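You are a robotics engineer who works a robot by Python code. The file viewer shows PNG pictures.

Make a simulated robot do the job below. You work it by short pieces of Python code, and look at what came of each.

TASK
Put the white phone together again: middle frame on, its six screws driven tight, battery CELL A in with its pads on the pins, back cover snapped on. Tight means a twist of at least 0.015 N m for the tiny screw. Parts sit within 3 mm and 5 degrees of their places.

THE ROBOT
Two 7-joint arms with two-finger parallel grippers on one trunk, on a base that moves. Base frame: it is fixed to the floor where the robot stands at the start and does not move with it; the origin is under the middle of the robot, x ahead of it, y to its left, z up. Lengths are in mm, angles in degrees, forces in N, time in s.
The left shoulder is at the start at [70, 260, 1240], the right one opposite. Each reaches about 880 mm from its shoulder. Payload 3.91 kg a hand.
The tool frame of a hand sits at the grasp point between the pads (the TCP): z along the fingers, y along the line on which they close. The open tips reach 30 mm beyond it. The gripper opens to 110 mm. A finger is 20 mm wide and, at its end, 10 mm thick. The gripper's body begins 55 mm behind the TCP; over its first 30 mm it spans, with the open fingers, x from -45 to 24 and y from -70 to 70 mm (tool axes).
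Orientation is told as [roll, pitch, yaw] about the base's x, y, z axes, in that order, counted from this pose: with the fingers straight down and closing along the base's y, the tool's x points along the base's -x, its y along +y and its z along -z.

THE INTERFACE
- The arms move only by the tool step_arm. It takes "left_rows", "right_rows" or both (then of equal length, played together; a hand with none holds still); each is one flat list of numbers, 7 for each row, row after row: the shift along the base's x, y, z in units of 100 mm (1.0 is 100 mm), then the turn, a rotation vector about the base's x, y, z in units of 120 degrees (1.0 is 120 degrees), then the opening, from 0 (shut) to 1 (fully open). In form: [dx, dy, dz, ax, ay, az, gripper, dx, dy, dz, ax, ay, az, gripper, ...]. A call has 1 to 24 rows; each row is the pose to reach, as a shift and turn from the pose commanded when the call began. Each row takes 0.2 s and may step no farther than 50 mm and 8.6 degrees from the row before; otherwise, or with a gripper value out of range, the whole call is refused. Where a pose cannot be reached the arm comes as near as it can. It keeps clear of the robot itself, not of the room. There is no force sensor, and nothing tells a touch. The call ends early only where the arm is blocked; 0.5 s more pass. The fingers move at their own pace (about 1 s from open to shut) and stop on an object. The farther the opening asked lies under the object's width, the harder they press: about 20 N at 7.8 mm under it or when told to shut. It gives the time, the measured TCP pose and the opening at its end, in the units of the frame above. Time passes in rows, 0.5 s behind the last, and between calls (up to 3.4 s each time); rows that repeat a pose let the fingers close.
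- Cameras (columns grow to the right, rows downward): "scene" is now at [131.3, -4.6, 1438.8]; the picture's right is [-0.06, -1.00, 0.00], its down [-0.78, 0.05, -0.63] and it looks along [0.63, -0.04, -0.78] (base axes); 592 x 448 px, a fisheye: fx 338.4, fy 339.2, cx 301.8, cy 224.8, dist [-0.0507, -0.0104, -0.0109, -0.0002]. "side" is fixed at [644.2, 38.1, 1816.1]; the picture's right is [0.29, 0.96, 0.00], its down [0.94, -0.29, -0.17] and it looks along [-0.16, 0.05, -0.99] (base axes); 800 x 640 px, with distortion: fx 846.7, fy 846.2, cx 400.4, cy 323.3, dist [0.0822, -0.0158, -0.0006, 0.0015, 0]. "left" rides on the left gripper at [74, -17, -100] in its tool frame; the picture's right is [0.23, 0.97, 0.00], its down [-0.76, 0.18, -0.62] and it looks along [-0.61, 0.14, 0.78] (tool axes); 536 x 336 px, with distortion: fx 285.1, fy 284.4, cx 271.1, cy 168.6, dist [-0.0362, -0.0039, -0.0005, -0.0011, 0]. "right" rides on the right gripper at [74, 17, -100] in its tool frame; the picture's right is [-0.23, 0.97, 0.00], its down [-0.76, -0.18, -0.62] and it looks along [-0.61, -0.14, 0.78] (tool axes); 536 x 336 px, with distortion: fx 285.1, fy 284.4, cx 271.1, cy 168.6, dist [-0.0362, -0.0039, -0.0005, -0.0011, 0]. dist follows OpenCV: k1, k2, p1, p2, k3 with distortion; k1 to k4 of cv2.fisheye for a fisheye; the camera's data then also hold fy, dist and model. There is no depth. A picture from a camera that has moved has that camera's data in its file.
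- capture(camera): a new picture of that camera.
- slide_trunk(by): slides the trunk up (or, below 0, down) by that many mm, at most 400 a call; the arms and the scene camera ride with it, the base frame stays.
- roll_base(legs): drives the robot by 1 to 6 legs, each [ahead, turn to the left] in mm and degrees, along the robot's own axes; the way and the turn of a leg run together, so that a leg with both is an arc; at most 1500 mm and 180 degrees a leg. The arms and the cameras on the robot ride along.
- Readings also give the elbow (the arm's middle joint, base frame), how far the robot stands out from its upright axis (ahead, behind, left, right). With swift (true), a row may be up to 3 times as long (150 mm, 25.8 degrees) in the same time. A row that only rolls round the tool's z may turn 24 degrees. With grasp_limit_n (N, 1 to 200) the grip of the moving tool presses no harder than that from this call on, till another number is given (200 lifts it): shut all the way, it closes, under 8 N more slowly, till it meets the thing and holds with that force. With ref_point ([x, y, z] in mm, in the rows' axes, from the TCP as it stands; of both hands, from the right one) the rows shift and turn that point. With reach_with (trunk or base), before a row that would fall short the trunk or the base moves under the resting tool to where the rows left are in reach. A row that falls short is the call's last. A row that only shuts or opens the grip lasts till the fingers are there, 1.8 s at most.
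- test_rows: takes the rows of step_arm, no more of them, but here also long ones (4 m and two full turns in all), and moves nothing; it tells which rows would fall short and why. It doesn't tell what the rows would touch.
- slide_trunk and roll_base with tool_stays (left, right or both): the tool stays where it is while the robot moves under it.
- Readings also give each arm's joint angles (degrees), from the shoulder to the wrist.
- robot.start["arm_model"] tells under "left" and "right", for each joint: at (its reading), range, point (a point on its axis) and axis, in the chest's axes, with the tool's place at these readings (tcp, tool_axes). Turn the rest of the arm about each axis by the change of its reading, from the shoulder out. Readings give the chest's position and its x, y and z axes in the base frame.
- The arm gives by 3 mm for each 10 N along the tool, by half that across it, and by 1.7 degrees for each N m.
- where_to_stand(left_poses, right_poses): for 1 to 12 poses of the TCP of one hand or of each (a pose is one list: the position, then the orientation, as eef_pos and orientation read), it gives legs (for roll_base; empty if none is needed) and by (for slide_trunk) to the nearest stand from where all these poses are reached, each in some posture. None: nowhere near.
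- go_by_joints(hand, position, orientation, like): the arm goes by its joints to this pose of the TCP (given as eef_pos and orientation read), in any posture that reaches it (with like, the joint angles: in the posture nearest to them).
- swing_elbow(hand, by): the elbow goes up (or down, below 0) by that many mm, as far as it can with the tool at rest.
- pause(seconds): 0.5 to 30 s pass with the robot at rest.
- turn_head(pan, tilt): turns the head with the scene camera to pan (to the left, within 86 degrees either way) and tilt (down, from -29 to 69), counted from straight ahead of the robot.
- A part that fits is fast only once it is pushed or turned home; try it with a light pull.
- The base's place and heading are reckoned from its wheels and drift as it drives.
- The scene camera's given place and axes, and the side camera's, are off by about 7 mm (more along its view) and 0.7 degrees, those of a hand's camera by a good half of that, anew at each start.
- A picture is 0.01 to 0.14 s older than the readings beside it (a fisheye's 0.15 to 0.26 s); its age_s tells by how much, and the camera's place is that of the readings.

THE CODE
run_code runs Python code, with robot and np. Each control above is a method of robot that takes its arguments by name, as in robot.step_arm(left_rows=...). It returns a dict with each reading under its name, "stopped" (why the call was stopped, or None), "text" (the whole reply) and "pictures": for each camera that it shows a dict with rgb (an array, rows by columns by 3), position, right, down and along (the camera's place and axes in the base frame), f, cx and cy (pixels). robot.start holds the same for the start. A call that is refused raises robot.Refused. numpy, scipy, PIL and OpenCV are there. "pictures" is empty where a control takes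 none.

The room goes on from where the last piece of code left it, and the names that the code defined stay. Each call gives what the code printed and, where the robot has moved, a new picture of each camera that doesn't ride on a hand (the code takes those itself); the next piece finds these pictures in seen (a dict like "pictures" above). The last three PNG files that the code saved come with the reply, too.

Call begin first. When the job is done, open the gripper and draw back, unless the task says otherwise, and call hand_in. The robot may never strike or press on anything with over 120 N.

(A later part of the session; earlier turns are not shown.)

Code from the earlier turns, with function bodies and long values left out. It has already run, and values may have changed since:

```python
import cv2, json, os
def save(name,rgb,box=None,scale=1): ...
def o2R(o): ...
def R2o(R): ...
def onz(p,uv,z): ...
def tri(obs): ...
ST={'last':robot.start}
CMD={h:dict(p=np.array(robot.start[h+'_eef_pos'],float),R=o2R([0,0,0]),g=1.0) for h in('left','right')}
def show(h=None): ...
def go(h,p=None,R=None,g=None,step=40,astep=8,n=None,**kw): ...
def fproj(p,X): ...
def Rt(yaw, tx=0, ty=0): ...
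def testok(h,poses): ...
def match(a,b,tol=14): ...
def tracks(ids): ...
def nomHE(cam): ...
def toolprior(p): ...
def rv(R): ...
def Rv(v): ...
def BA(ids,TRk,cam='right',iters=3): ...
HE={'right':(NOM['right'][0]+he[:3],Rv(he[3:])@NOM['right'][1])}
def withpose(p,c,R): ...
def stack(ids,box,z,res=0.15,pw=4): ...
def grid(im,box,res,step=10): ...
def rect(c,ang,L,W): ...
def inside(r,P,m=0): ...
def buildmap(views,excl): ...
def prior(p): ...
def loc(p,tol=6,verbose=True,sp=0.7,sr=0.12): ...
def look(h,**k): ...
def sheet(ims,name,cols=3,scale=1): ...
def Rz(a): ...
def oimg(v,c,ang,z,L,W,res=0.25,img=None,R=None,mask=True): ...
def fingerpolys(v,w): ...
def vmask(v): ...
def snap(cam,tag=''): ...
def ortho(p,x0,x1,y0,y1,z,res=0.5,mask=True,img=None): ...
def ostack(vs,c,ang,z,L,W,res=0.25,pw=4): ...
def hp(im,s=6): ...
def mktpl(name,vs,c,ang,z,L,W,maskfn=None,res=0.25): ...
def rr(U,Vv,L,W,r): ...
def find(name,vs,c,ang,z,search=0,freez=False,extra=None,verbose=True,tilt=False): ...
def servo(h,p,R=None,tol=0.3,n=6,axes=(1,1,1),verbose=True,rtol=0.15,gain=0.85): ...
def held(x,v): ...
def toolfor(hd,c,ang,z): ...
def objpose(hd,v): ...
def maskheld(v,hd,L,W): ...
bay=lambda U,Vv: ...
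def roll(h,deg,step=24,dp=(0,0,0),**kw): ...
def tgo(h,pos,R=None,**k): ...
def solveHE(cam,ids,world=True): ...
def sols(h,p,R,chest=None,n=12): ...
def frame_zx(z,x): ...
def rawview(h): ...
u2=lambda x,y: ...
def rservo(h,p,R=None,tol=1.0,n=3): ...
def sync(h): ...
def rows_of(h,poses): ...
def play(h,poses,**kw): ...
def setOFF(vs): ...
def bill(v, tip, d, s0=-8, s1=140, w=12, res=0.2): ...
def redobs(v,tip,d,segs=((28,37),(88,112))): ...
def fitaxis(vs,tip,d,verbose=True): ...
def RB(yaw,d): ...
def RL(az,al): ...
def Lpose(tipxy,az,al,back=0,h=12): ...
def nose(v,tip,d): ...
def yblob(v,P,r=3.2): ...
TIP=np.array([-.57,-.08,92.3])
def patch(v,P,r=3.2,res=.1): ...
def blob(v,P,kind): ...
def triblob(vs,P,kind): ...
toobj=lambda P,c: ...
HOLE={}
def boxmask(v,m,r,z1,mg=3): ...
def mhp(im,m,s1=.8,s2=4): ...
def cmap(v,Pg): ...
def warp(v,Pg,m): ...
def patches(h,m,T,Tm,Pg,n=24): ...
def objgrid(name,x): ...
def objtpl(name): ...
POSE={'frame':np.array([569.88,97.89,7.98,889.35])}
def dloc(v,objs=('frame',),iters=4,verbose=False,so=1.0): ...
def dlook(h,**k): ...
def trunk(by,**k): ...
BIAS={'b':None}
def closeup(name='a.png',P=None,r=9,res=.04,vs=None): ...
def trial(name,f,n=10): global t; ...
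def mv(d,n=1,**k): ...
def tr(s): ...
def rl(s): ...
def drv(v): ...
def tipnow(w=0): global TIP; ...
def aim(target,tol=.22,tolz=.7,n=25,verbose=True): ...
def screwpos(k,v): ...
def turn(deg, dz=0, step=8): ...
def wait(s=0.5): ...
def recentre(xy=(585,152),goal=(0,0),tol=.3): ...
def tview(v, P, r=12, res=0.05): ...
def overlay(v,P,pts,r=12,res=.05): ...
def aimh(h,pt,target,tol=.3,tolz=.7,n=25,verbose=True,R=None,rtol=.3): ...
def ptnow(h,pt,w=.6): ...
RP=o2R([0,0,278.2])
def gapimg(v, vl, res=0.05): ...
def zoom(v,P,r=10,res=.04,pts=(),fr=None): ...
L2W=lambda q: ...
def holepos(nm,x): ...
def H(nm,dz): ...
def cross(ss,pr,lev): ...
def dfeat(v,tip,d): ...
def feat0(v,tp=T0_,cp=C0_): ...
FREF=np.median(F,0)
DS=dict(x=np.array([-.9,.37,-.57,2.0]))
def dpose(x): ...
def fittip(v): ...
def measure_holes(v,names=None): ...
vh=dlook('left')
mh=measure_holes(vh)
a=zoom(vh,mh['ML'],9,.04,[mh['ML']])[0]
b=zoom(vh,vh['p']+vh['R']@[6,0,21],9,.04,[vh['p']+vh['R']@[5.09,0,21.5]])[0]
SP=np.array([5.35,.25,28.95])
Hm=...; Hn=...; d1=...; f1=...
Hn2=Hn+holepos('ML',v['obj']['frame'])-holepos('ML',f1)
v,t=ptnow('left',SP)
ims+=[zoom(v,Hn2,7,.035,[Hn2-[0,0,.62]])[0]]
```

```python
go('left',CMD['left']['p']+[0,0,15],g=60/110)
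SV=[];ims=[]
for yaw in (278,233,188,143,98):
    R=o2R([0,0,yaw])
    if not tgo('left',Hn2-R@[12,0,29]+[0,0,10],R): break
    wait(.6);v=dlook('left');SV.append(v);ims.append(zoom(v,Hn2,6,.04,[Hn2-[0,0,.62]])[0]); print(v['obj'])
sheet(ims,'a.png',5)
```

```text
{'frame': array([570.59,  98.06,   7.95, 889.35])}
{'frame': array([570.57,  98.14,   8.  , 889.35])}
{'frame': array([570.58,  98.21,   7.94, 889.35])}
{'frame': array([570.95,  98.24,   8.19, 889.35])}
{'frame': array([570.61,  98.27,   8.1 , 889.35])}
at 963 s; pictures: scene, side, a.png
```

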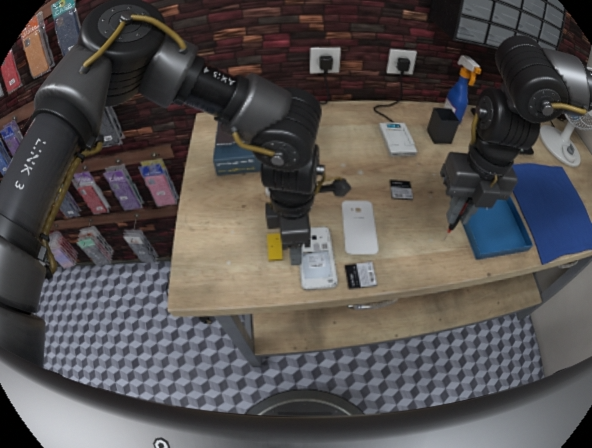

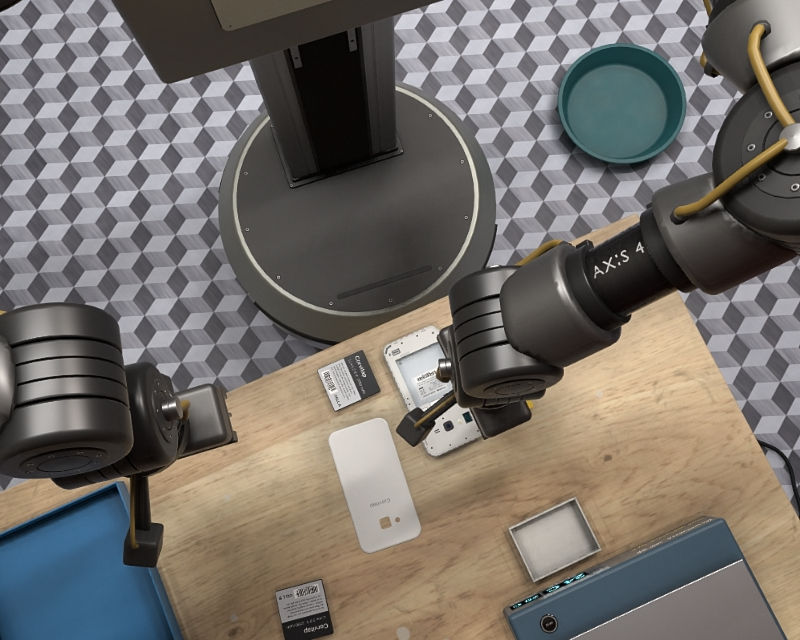

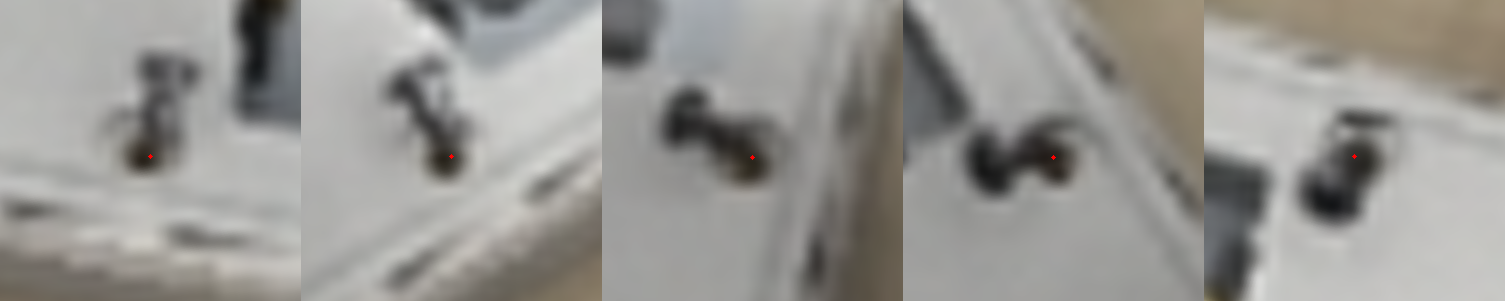

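```python
fs=[zoom(v,Hn2,6,.04)[1] for v in SV]
HD,res=tri([(v,f(*xy)) for v,f,xy in zip(SV,fs,[(168,70),(119,82),(84,117),(87,165),(129,197)])]);print('head',HD,np.round(res,1).ravel())
HO,res=tri([(v,f(*xy)) for v,f,xy in zip(SV,fs,[(143,158),(143,160),(145,165),(149,163),(157,160)])]);print('hole',HO,np.round(res,1).ravel(),HD-HO)
POSE['frame']=np.array([570.58,98.18,7.98,889.35])
tgo('left',[570,200,1000],[0,0,125],g=1)
p,R=Lpose((580,130),-55,25,22,20)
tgo('left',p+[-15,25,50],R); tgo('left',p,R,step=15); show('left'); wait(.6); vl=dlook('left'); save('a.png',vl['rgb'],None,1.6)
```

```text
head [579.67 126.78 890.77] [ 0.1 -0.3  0.4  0.1  0.1 -0.  -0.   0.1  0.2  0.1]
hole [579.69 129.53 888.54] [-0.1  0.2 -0.  -0.  -0.1  0.1 -0.2 -0.1  0.1 -0.1] [-0.02 -2.75  2.23]
left t 968.9 pos [554.2, 166.1, 917.1] ori [-0.3, 65.1, 124.8] w 109.9 cmd [552.2  169.7  913.76] [ -0.  65. 125.] J [58.3, 40.6, -110.3, 121.1, 17.1, -29.6, -125.2]
at 969 s; pictures: scene, side, a.png
```

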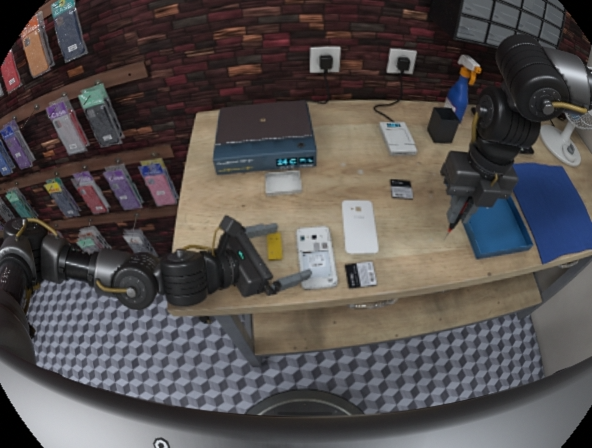

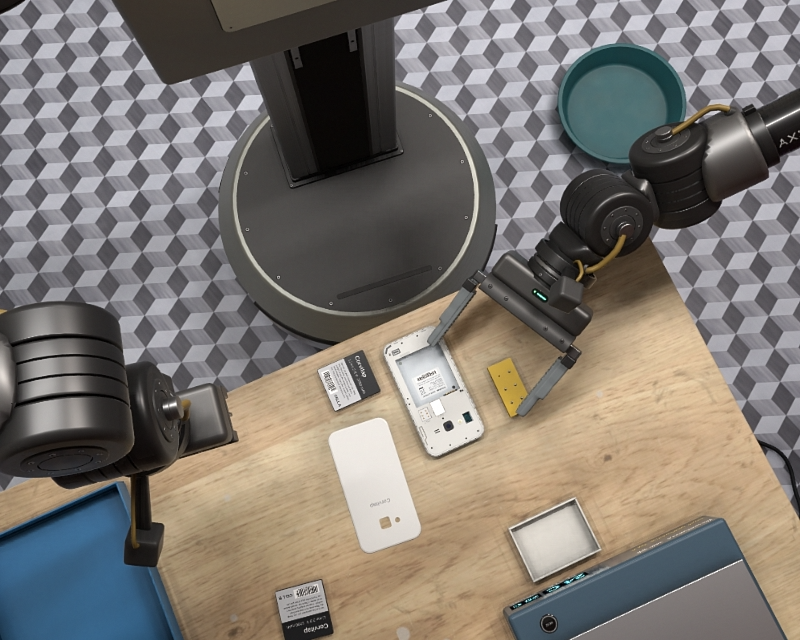

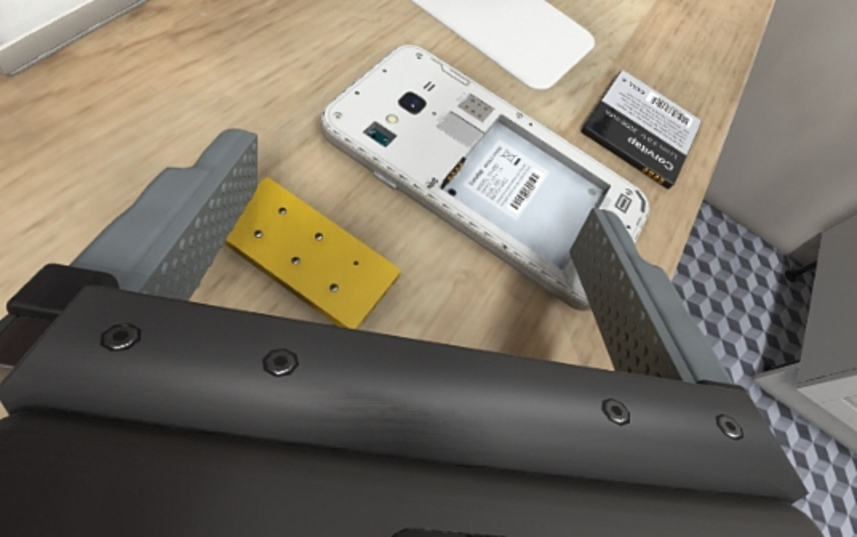

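```python
tgo('right',[590,20,1040],[0,0,190],step=30); tgo('right',[597,108,1000],[0,0,188],step=25); v,t=tipnow(.6); vl=dlook('left'); print(t,DS)
def shaft(v,tip,d):
    im,ss,ts,n=bill(v,tip,d,-7,16,4,.05);g=im.astype(float).mean(2)
    bg=np.percentile(g,80);k=(ss>3)&(ss<10);q=np.clip(bg-g[k].mean(0),0,None);q=np.clip(q-.3*q.max(),0,None);tc=(q@ts)/q.sum()
    c=np.abs(ts-tc)<.4;pr=g[:,c].mean(1);lev=(np.median(pr[k])+np.median(pr[ss<-4]))/2;kk=ss<6
    return tc,cross(ss[kk],pr[kk],lev),n,im
a=shaft(v,*drv(v));b=shaft(vl,*drv(v));print(a[:2],b[:2]); sheet([a[3],b[3],bill(vl,*drv(v),-7,39,8.05,.1)[0][:,:161]],'a.png',3)
print(np.round(nose(vl,*drv(v))[:2],2))
```

```text
[599.3  101.66 906.87] {'x': array([-0.37, -0.34, -0.48,  2.33])}
(np.float64(0.12830385455807297), np.float64(-0.2711148648513998)) (np.float64(0.45389882072440796), np.float64(2.1108333333958065))
[-0.33 32.02]
at 974 s; pictures: scene, side, a.png
```

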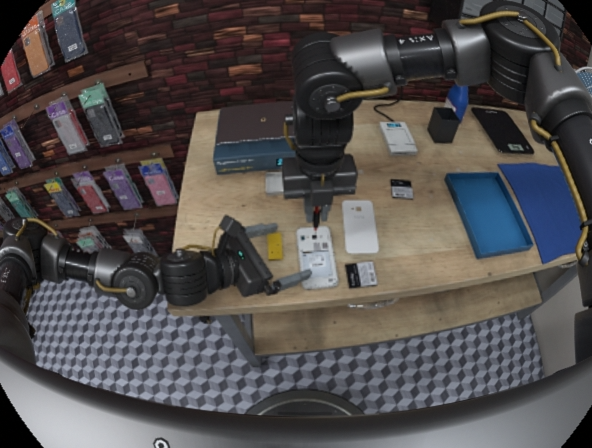

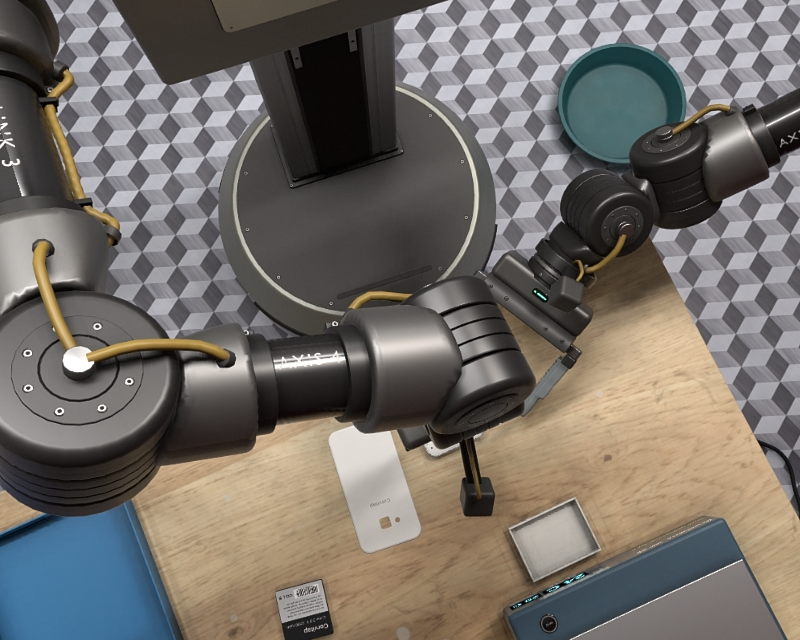

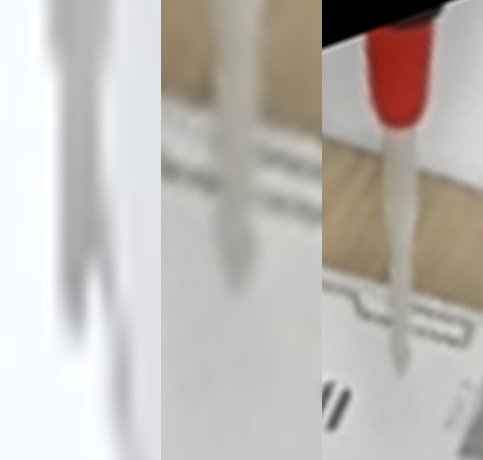

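```python
def fittip(v,vl=None):
    x=DS['x'].copy();cam=HE['right'][0];s0=x[3]
    Gf=lambda s: np.array([[1-s/124.65,0,s/124.65,0],[0,1-s/124.65,0,0],[0,0,0,1.]])
    def srow(c,tp,d,s):
        c=c-(tp+d*s);m=c-d*(c@d); return (d-m/(m@m)*(c@d))@Gf(s),(c@d)/np.linalg.norm(m)
    for it in range(4):
        tp,cp,d=dpose(x);f,n=dfeat(v,v['p']+v['R']@tp,v['R']@d);r=list(f-FREF);n=v['R'].T@n
        J=[n@Gf(s) if k in(0,2) else srow(cam,tp,d,s)[0] for k,s in enumerate((38,38,103,115,84))];sg=[.05,.15,.3,.06,.08]
        o=nose(vl,v['p']+v['R']@tp,v['R']@d) if vl else None
        if o is not None and o[3]>40:
            row,te=srow(v['R'].T@(vl['position']-v['p']),tp,d,31)
            J+=[(v['R'].T@o[2])@Gf(31),row];r+=[o[0]-.04,o[1]-(31.6-2.36*te)];sg+=[.08,.2]
        else: J+=[np.array([0,0,0,1.])];r+=[s0-x[3]];sg+=[.02]
        r=np.array(r);w=np.isfinite(r)/np.array(sg);r=np.nan_to_num(r)
        A=np.vstack([np.array(J)*w[:,None],np.eye(4)*.2]);b=np.r_[r*w,np.zeros(4)]
        dx=np.linalg.lstsq(A,b,rcond=None)[0];x=x+dx
        if np.abs(dx).max()<.03: break
    tp,cp,d=dpose(x);v['tipT']=tp;v['dT']=d;v['dx_']=x;v['dres']=(b-A@dx)[:-4];DS['x']=x
    return tp
def tip2(w=.6):
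    global TIP
    wait(w);v=dlook('right');vl=dlook('left');TIP=fittip(v,vl).copy();return v,vl,drv(v)[0]
for xy in ((597,118),):
    v,t=aim([*xy,896],tol=2,tolz=1.5); v,vl,t=tip2(); print(t,DS,v['dres'])
    roll('right',-90); v,vl,t=tip2(); print(t,DS,v['dres']); roll('right',90)
    v,t=aim([*xy,891.5],tol=1.5,tolz=.8)
    for i in range(3):
        go('right',CMD['right']['p']+[0,0,-1.3]); v,vl,t=tip2(); print(t,(CMD['right']['p']-BIAS['b'])[2].round(2),DS['x'],v['dres'])
    go('right',CMD['right']['p']+[0,0,8],step=4)
```

```text
aim 2 tip [596.44 119.27 896.51] err [ 0.56 -1.27 -0.51] TIP [-0.32 -0.3  93.98] 
[596.84 118.95 898.11] {'x': array([-0.  ,  0.03,  1.07,  0.75])} [ 0.53 -0.43  0.42  0.49 -0.65  1.11  0.58]
[596.41 118.36 900.13] {'x': array([ 0.02, -0.05,  0.93,  0.88])} [-0.65 -1.5   0.6  -0.19  0.45  1.5   1.51]
aim 1 tip [597.89 117.15 892.26] err [-0.89  0.85 -0.76] TIP [-0.02  0.22 92.53] 
[598.06 117.32 891.14] 890.77 [0.01 0.2  1.12 0.78] [-0.22  0.41  0.44  0.26 -0.41 -0.33 -0.37]
[598.14 117.54 889.77] 889.47 [0.   0.14 1.14 0.74] [ 0.01  0.1   0.32  0.22 -0.33  0.08 -0.05]
[598.1  117.57 889.68] 888.17 [-0.03  0.17  1.14  0.77] [ 0.02  0.08  0.36  0.23 -0.34  0.11 -0.04]
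at 987 s; pictures: scene, side
```

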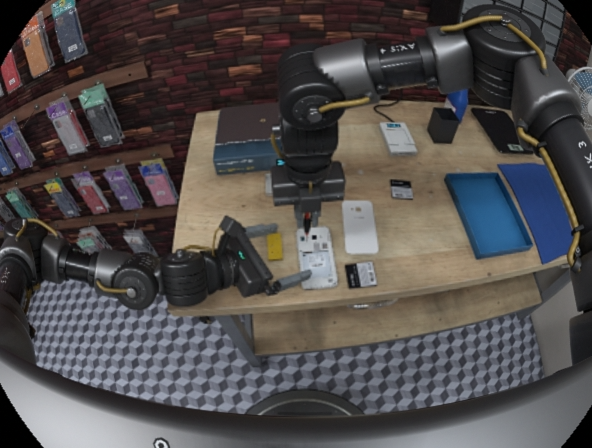

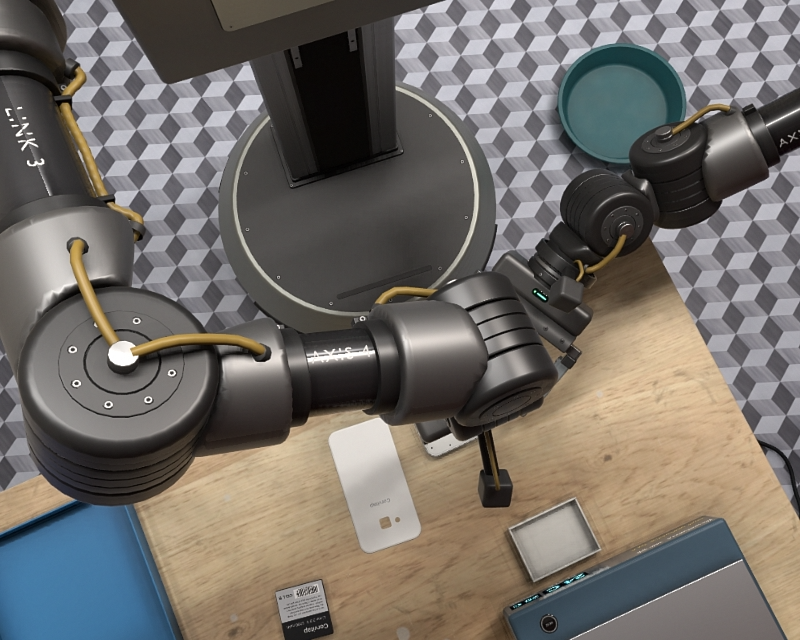

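```python
ims=[]
def pair(v,vl,P,r=6,res=.04): return [zoom(v,P,r,res)[0],zoom(vl,P,r,res)[0]]
v,t=aim([579.7,123.5,896],tol=.8,tolz=1); v,t=aim([579.7,124.0,891.2],tol=.45,tolz=.6); v,vl,t=tip2(); print(t); ims+=pair(v,vl,HD)
v,t=aim([579.7,124.8,891.3],tol=.4,tolz=.7,n=6); v,vl,t=tip2(1.5); print(t); ims+=pair(v,vl,HD)
trunk(7); v,vl,t=tip2(); ims+=pair(v,vl,HD); go('right',CMD['right']['p']+[0,0,7]); trunk(-7)
sheet(ims[0::2]+ims[1::2],'a.png',3)
```

```text
aim 3 tip [579.83 123.64 896.03] err [-0.13 -0.14 -0.03] TIP [ 0.05  0.   92.42] 
aim 5 tip [579.54 124.22 890.99] err [ 0.16 -0.22  0.21] TIP [ 0.06 -0.   92.41] 
[578.73 124.35 890.75]
aim 1 tip [579.95 124.55 891.53] err [-0.25  0.25 -0.23] TIP [ 0.04  0.01 92.43] 
[579.89 124.5  891.49]
at 1005 s; pictures: scene, side, a.png
```

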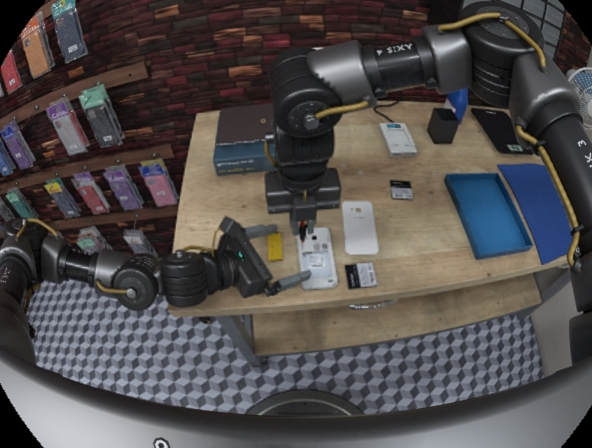

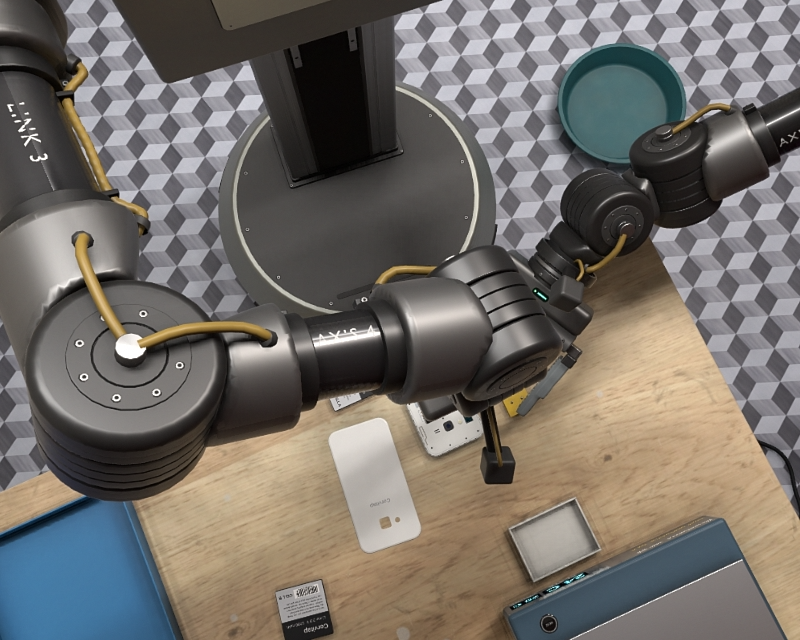

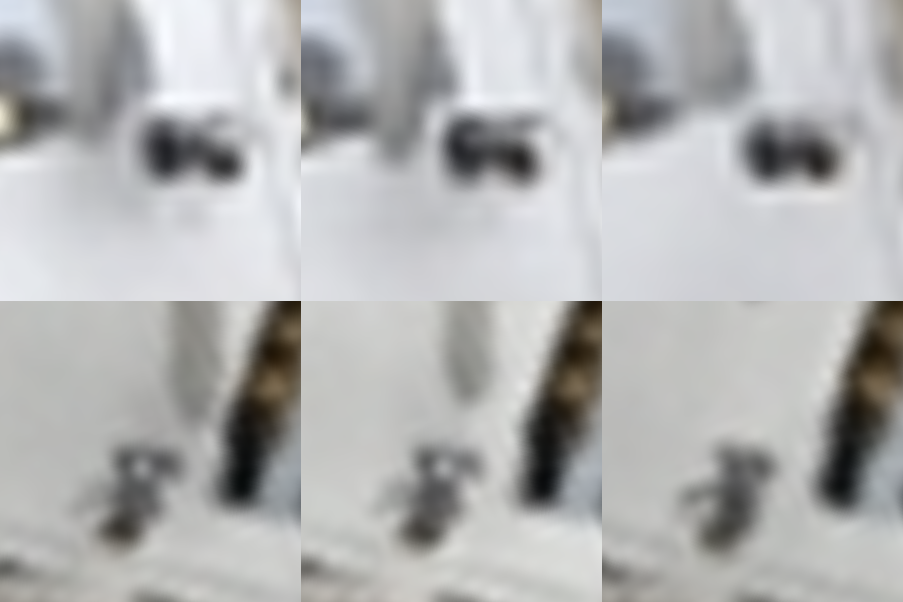

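```python
tgo('right',[590,40,1050],[0,0,190],step=20); tgo('right',[560,-130,1060],[0,0,180])
tgo('left',CMD['left']['p']+[-15,25,60],step=20); tgo('left',[560,200,1000],[0,0,130]); tgo('left',[560,200,1000],[0,0,205]); tgo('left',[540,160,935],[0,0,270],g=8/110)
def gapw(v):
    # place of the near finger's inner edge, as an opening
    P=v['p']+v['R']@[8,0,29];im,A_,B_,e1,e2,ok=patch(v,P,6,.04);g=im.astype(float)[135:150,:,0].mean(0)-im.astype(float)[135:150,:,2].mean(0)
    a=A_[0];lev=(g.max()+np.median(g[-15:]))/2;return cross(a[::-1],g[::-1],lev),cross(a,g,lev),g.max()
def grip(w,h='left',n=3,ramp=1,**k):
    c=CMD[h];g0=c['g'];play(h,[(c['p'],c['R'],g0+(w/110-g0)*min(1,(i+1)/ramp)) for i in range(ramp+n)],**k); return ST['last'][h+'_width']
for w,ramp,lim in [(3,1,200),(2.5,1,200),(2,1,200),(1.5,1,200),(1,1,200),(2,1,200),(2,8,200),(1.5,8,200),(2,1,2),(1.5,1,2),(1,1,2),(.5,1,2)]:
    a=grip(6); t0=ST['last']['time'];b=grip(w,ramp=ramp,grasp_limit_n=lim); v=rawview('left'); print(w,ramp,lim,'read',a,b,np.round(gapw(v),2),round(ST['last']['time']-t0,1))
```

```text
3 1 200 read 5.7 2.9 [ 1.39 -2.58 46.93] 1.0
2.5 1 200 read 5.8 3.2 [ 1.57 -2.65 43.67] 1.5
2 1 200 read 6.8 0.0 [ 4.49 -5.55  8.67] 1.2
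1.5 1 200 read 6.1 0.1 [ 3.62 -5.85  8.73] 1.2
1 1 200 read 6.2 0.0 [ 4.3  -2.97  8.6 ] 1.2
2 1 200 read 6.2 0.0 [5.33 2.51 8.  ] 1.2
2 8 200 read 6.2 0.0 [ 3.84 -5.94  9.07] 2.7
1.5 8 200 read 6.0 0.0 [ 3.16 -5.87  8.73] 2.6
2 1 2 read 6.2 0.0 [ 3.41 -5.7   9.33] 1.8
1.5 1 2 read 5.8 0.1 [ 3.52  2.   10.47] 1.4
1 1 2 read 6.1 0.0 [ 3.93 -5.91  9.6 ] 1.4
0.5 1 2 read 5.9 0.1 [ 3.3  -5.57  9.2 ] 1.2
at 1050 s; pictures: scene, side
```

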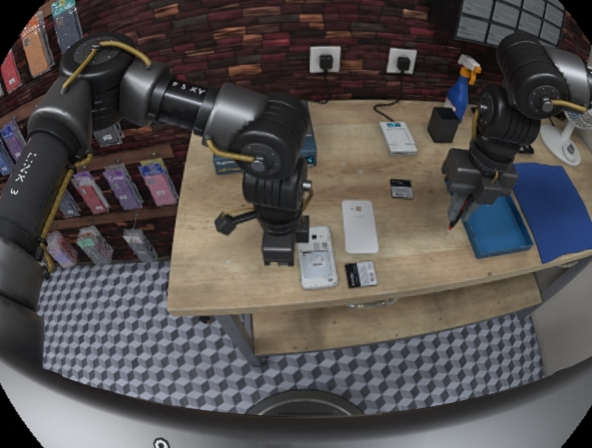

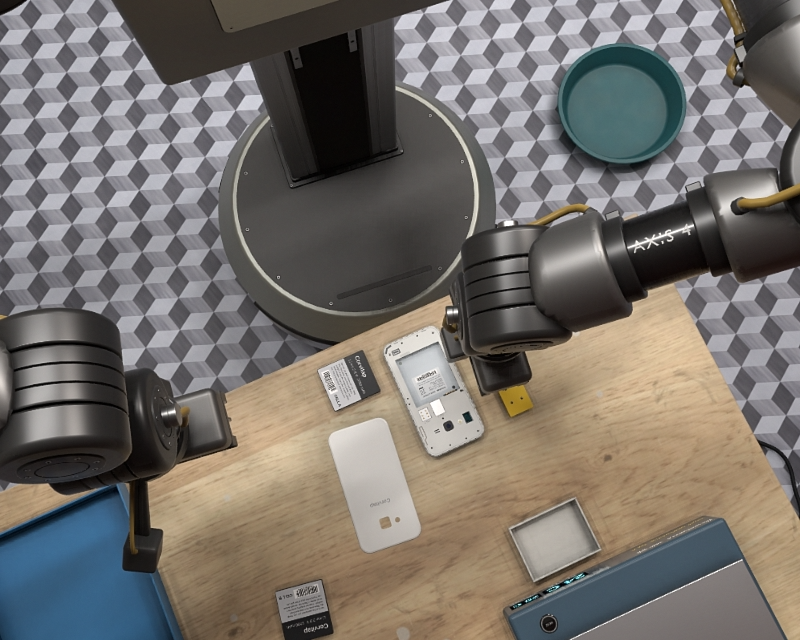

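```python
grip(40,grasp_limit_n=200)
def multiview(P,yaws,r=6,res=.04,h=10):
    vs=[];ims=[];fs=[]
    for yaw in yaws:
        R=o2R([0,0,yaw])
        if not tgo('left',P-R@[12,0,29]+[0,0,h],R): break
        wait(.6);v=dlook('left');vs.append(v);a,f=zoom(v,P,r,res);ims.append(a);fs.append(f)
    return vs,ims,fs
go('left',[575,125,945],step=20)
SV,ims,fs=multiview(HO+[0,0,.8],(143,188,233,270)); sheet(ims,'a.png',4); print([v['obj']['frame'] for v in SV])
```

```text
[array([570.56,  98.25,   8.06, 889.35]), array([570.56,  98.19,   7.92, 889.35]), array([570.52,  98.11,   7.99, 889.35]), array([570.59,  98.11,   8.  , 889.35])]
at 1063 s; pictures: scene, side, a.png
```

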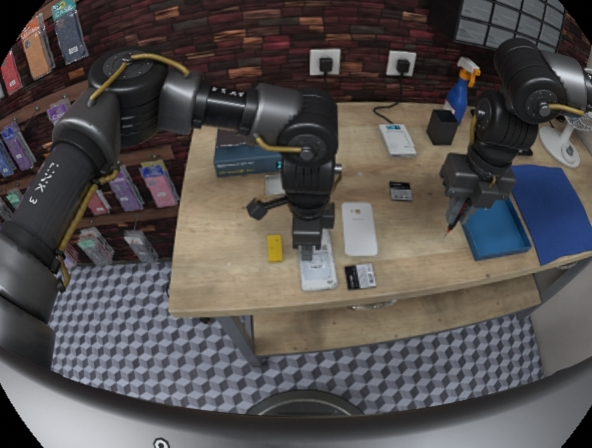

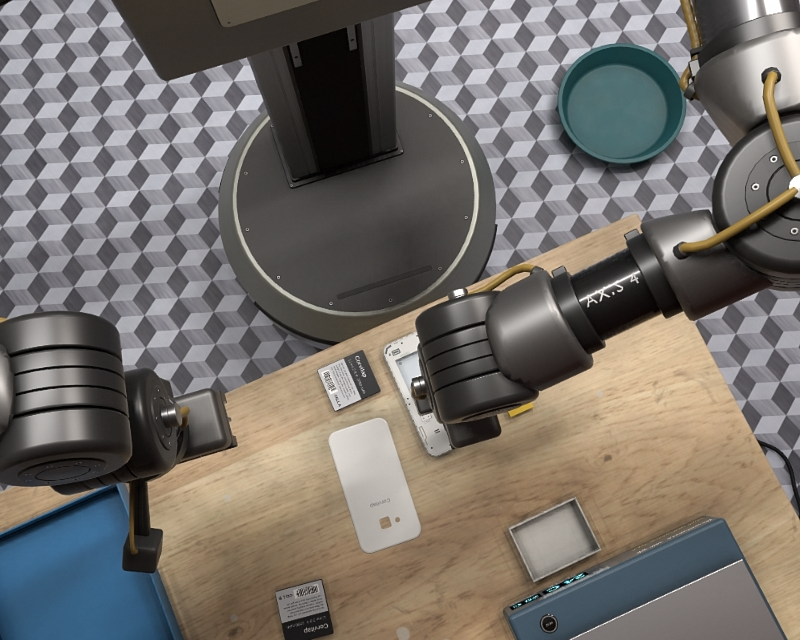

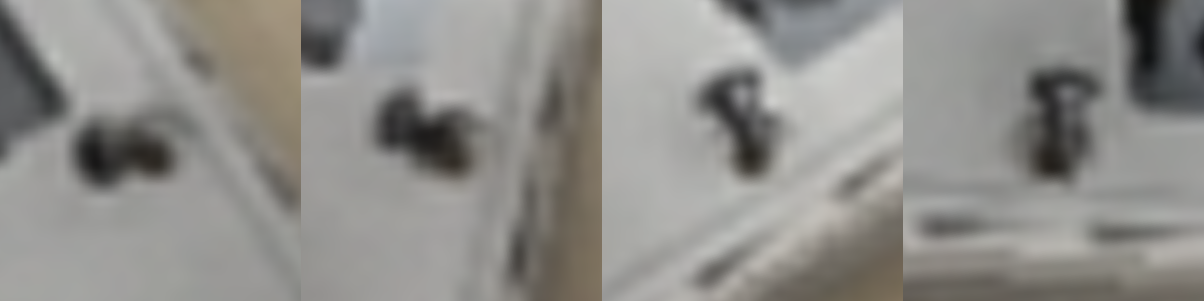

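```python
HD,res=tri([(v,f(*xy)) for v,f,xy in zip(SV,fs,[(99,156),(101,118),(128,90),(162,86)])]);print('head',HD,HD-HO,np.round(res,1).ravel())
RQ=o2R([0,0,268]);SP=np.array([6.5,.25,28.95]);grip(6.5)
v,t=aimh('left',SP,[*HD[:2],894],tol=.7,tolz=1,R=RQ)
v,t=aimh('left',SP,[*HD[:2],890.1],tol=.35,tolz=.35,n=30)
ims=[zoom(v,HO+[0,0,.8],6,.04)[0]]
for k in range(3):
    w=grip(2.3); v,t=ptnow('left',SP); print(w,t-HD,v['obj']); ims.append(zoom(v,HO+[0,0,.8],6,.04)[0])
    if w<2.45: break
    grip(6)
sheet(ims,'a.png',4)
```

```text
head [579.64 127.34 890.68] [-0.05 -2.19  2.14] [ 0.   0.2  0.2 -0.   0.1 -0.1  0.  -0.1]
aim left 2 [579.73 127.02 894.68] err [-0.1   0.32 -0.68] [ 0.07 -0.23 -0.13]
aim left 4 [579.4  127.53 889.99] err [ 0.23 -0.19  0.11] [0. 0. 0.]
2.5 [ 0.16  0.11 -0.97] {'frame': array([570.8 ,  98.04,   7.98, 889.35])}
2.5 [-0.05  0.5  -0.95] {'frame': array([571.03,  98.09,   8.02, 889.35])}
2.5 [ 0.34  0.28 -0.95] {'frame': array([570.97,  98.08,   8.09, 889.35])}
at 1082 s; pictures: scene, side, a.png
```

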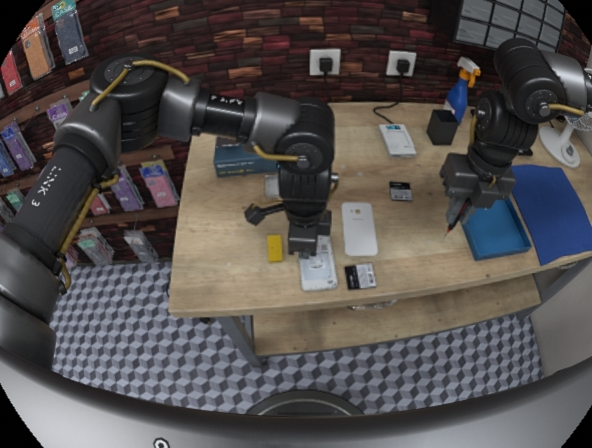

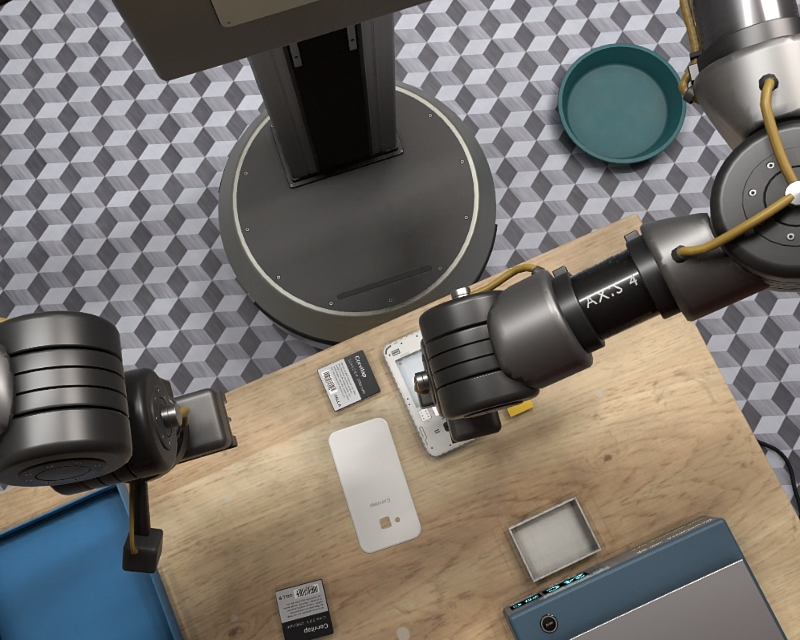

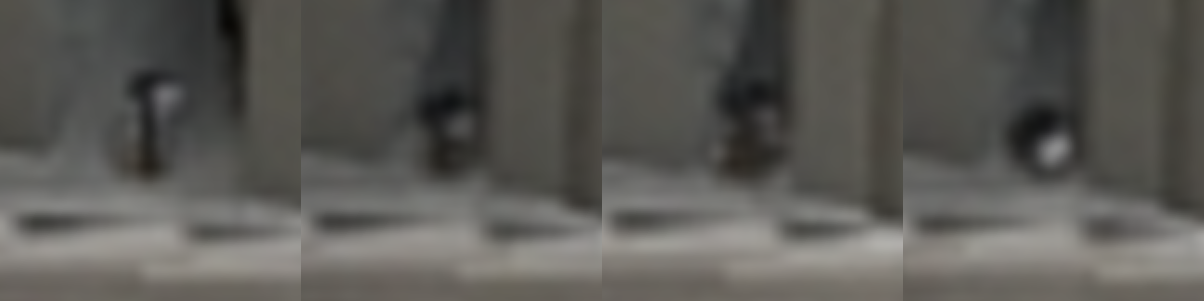

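```python
grip(7); trunk(6); go('left',CMD['left']['p']+[0,0,8]); trunk(-6); grip(40)
v=dlook('left'); POSE['frame']=v['obj']['frame'].copy(); HO=holepos('ML',POSE['frame'])
SV,ims,fs=multiview(HO,(270,225,180,135)); sheet(ims,'a.png',4); print([v['obj']['frame'] for v in SV],HO)
```

```text
[array([570.79,  97.98,   8.16, 889.35]), array([570.73,  98.04,   8.2 , 889.35]), array([570.77,  98.07,   8.17, 889.35]), array([570.79,  98.1 ,   8.3 , 889.35])] [579.95 129.37 889.35]
at 1095 s; pictures: scene, side, a.png
```

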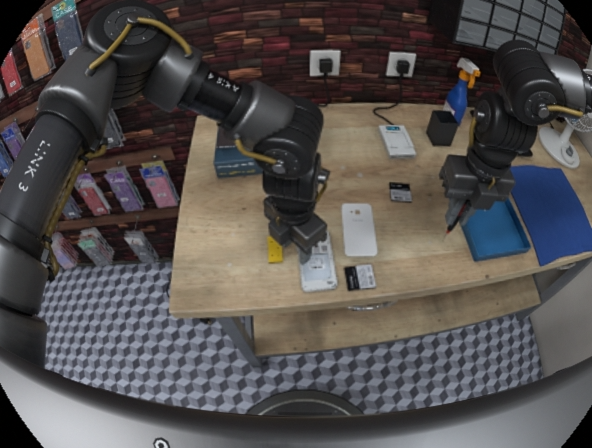

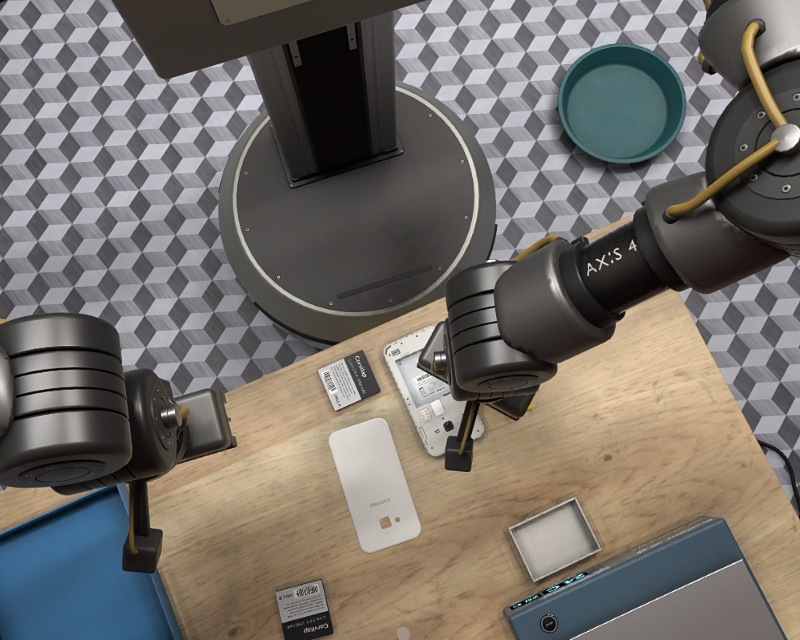

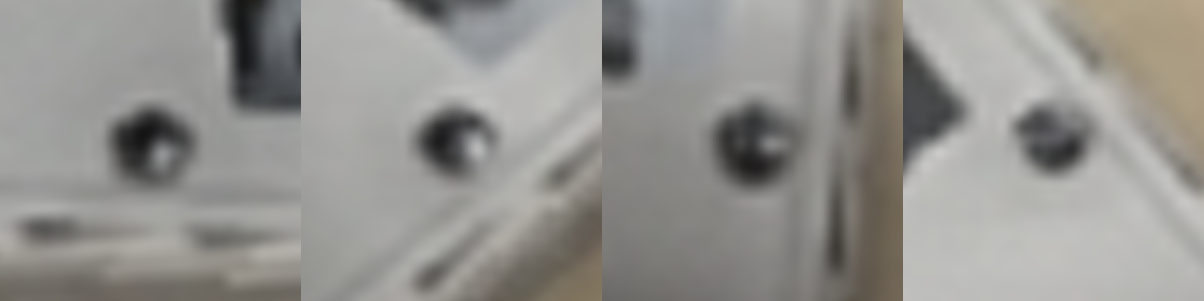

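```python
POSE['frame']=np.array([570.77,98.05,8.19,889.35])
def dark3(vs,P,r=2.3):
    P=np.array(P,float)
    for it in range(3):
        ob=[]
        for v in vs:
            im,A_,B_,e1,e2,ok=patch(v,P,3.0)
            if not ok: continue
            g=im.astype(float).mean(2);rr_=np.hypot(A_,B_);bg=np.median(g[(rr_>2.2)&(rr_<2.8)]);m=((g<bg*.8)&(rr_<r)).astype(np.uint8)
            if m.sum()<60: continue
            hull=cv2.convexHull(cv2.findNonZero(m));mm=np.zeros_like(m);cv2.fillConvexPoly(mm,hull,1)
            ob.append((v,fproj(v,P+e1*A_[mm>0].mean()+e2*B_[mm>0].mean())))
        P,res=tri(ob)
    return P,np.std(res)
print(dark3(SV,HO+[0,0,.7]),holepos('ML',POSE['frame']))
def observe(xy,az=-55,back=22):
    p,R=Lpose(xy,az,25,back,20); return p,R
tgo('left',[570,200,1000],[0,0,125],g=1); p,R=observe((580,130)); tgo('left',p+[-15,25,50],R); tgo('left',p,R,step=15)
tgo('right',[590,20,1040],[0,0,190],step=30); tgo('right',[582,125,1000],[0,0,190],step=25); v,vl,t=tip2(); print(t,DS)
SH=dark3(SV,HO+[0,0,.7])[0]
v,t=aim([*SH[:2],895],tol=.8,tolz=1); v,vl,t=tip2(); v,t=aim([*SH[:2],892.3],tol=.22,tolz=.55)
d1=889.4-t[2];trunk(d1); v,vl,t=tip2(); print('pressed',t-[*SH[:2],0],DS['x']); ims=pair(v,vl,SH)
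sheet(ims,'a.png',2)
```

```text
(array([579.89, 129.51, 889.97]), np.float64(0.14439955182551142)) [579.93 129.41 889.35]
[586.58 116.25 913.01] {'x': array([0.28, 0.08, 1.4 , 0.81])}
aim 3 tip [580.33 129.87 895.39] err [-0.44 -0.36 -0.39] TIP [ 0.36  0.09 92.46] 
aim 19 tip [579.97 129.31 892.41] err [-0.08  0.2  -0.11] TIP [ 0.35  0.06 92.47] 
pressed [ -0.83  -0.11 891.04] [0.31 0.12 1.41 0.8 ]
at 1134 s; pictures: scene, side, a.png
```

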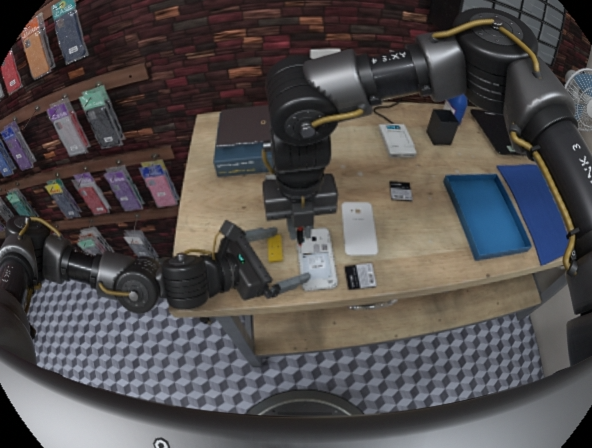

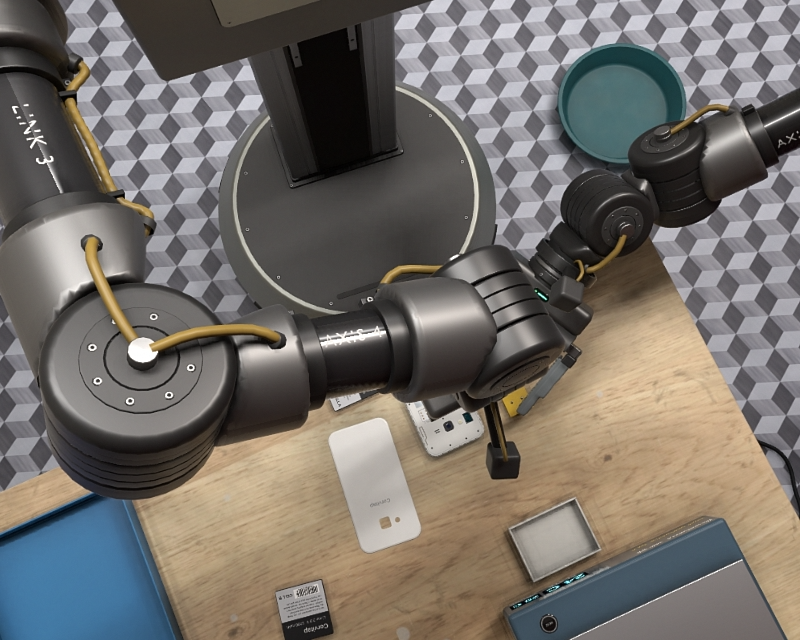

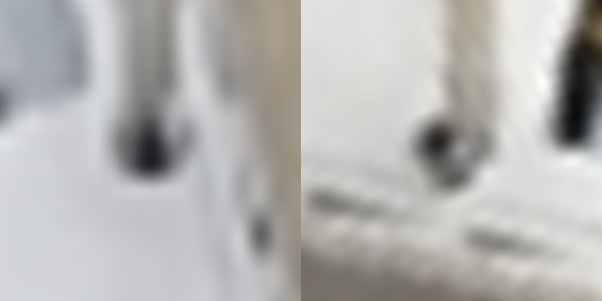

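```python
TRK={'d':0}
def tslide(d): trunk(d);TRK['d']+=d
TRK['d']=d1
def unseat(extra=0):
    if abs(TRK['d'])>1e-6: tslide(-TRK['d'])
    if extra: go('right',CMD['right']['p']+[0,0,extra])
def scr(v,nm): return holepos(nm,v['obj']['frame'])+SOFF.get(nm,0)
SOFF={'ML':np.r_[SH[:2]-holepos('ML',v['obj']['frame'])[:2],0]};print(SOFF)
def seat(nm,ztop,over=1.3,tol=.3,tries=6,verbose=True):
    for k in range(tries):
        v,t=aim(lambda v:np.r_[scr(v,nm)[:2],ztop+1.3],tol=.25,tolz=.6,verbose=False)
        tslide(ztop-over-t[2]); v,vl,t=tip2(); e=(t-scr(v,nm))[:2]
        if verbose: print('seat',e,round(t[2],2),DS['x'])
        if np.hypot(*e)<tol: return v,vl,t
        unseat()
    return v,vl,t
unseat()
v,vl,t=seat('ML',891.0)
for i in range(6):
    roll('right',20); v,vl,t=tip2(); print(R2o(v['R'])[2].round(0),(t-scr(v,'ML'))[:2],t[2].round(2),DS['x'],v['obj']['frame'][:3])
sheet(pair(v,vl,SH),'a.png',2)
```

```text
{'ML': array([ 0.  , -0.02,  0.  ])}
seat [ 0.08 -0.48] 891.05 [0.27 0.09 1.43 0.79]
seat [0.02 0.29] 891.04 [0.24 0.15 1.45 0.77]
171.0 [-0.05  0.12] 891.06 [ 0.59 -0.06  1.41  0.81] [570.75  98.15   8.25]
151.0 [-0.67 -0.09] 891.08 [ 0.59 -0.14  1.36  0.82] [570.76  98.09   8.32]
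130.0 [-0.56 -0.33] 891.01 [ 0.68 -0.16  1.39  0.83] [570.74  98.14   8.31]
111.0 [-0.63 -0.34] 891.0 [ 0.54 -0.16  1.31  0.83] [570.75  98.16   8.3 ]
90.0 [-0.67 -0.29] 891.04 [-0.04 -0.09  1.43  0.7 ] [570.68  98.28   8.29]
70.0 [-0.67 -0.29] 891.03 [-0.54  0.17  1.44  0.7 ] [570.69  98.26   8.29]
at 1185 s; pictures: scene, side, a.png
```

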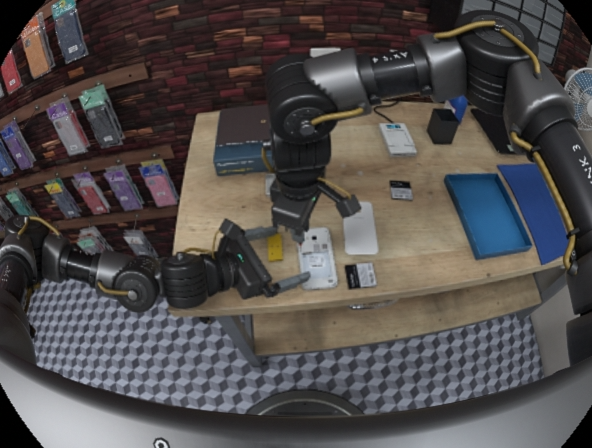

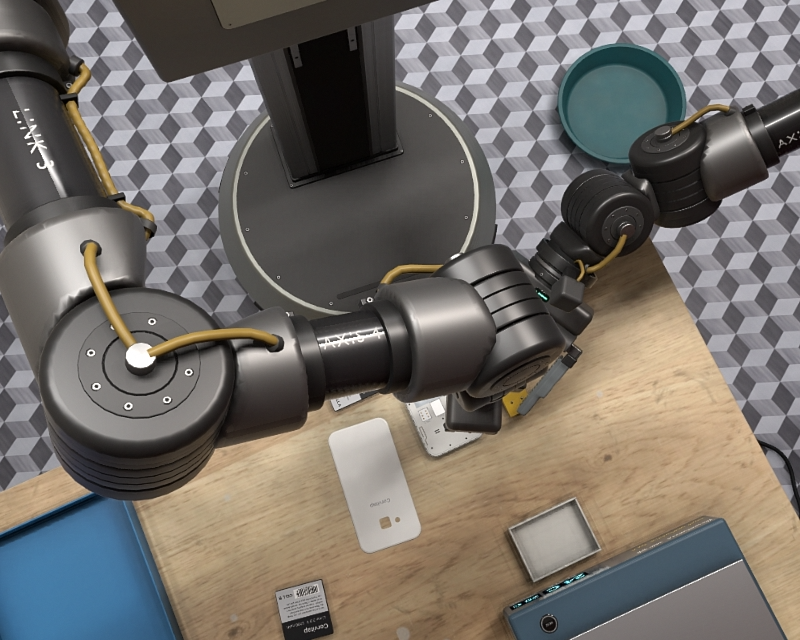

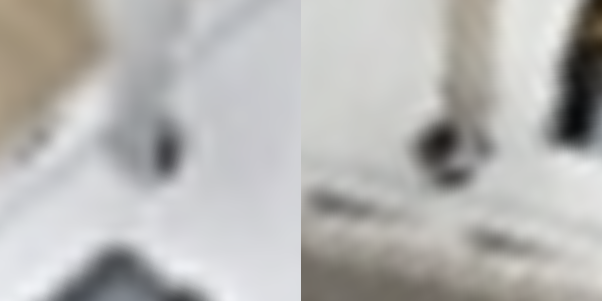

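```python
def yawnow(): return R2o(CMD['right']['R'])[2]%360
def rewind(yaw=345):
    unseat(3); roll('right',yawnow()-yaw)
def stroke(nm,step=48,end=35,verbose=True,lim=1.15):
    out=[]
    while yawnow()-end>10:
        roll('right',min(step,yawnow()-end)); v,vl,t=tip2(.5); e=(t-scr(v,nm))[:2]; out.append((yawnow(),*e,t[2]))
        if verbose: print('  ',round(yawnow()),e,t[2].round(2),DS['x'][:2],v['obj']['frame'][:3])
        POSE['frame']=v['obj']['frame'].copy()
        if np.hypot(*e)>lim: break
    return v,vl,t,np.array(out)
for k in range(2):
    rewind(); v,vl,t=seat('ML',891.0,over=1.5); v,vl,t,o=stroke('ML')
sheet(pair(v,vl,SH),'a.png',2)
```

```text
seat [0.15 0.31] 891.16 [-0.57  0.1   1.5   0.61]
seat [-0.01  0.36] 891.09 [-0.94  0.09  1.49  0.58]
seat [0.04 0.13] 891.17 [-0.89  0.06  1.53  0.55]
   297 [-0.05 -0.35] 891.09 [-0.76  0.37] [570.79  98.08   8.12]
   249 [-0.79 -0.72] 890.86 [-0.95  0.83] [570.64  98.14   8.14]
   201 [-0.8  -0.76] 891.02 [-0.21  0.85] [570.61  98.11   8.2 ]
   153 [-0.76 -0.87] 891.05 [0.55 0.91] [570.64  98.12   8.33]
seat [ 0.53 -0.05] 891.08 [0.66 0.76 1.45 0.65]
seat [-0.13  0.27] 891.17 [0.71 0.71 1.57 0.56]
   297 [0.1 0.3] 891.07 [0.96 0.57] [570.7   98.06   8.18]
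   249 [0.31 0.11] 890.96 [0.59 0.39] [570.61  98.16   8.18]
   201 [ 0.79 -0.32] 891.06 [ 0.48 -0.01] [570.58  98.15   8.22]
   153 [ 0.7  -0.29] 891.05 [1.13 0.08] [570.64  98.19   8.33]
   105 [ 1.24 -1.94] 890.41 [1.18 0.07] [570.64  98.27   8.32]
at 1298 s; pictures: scene, side, a.png
```

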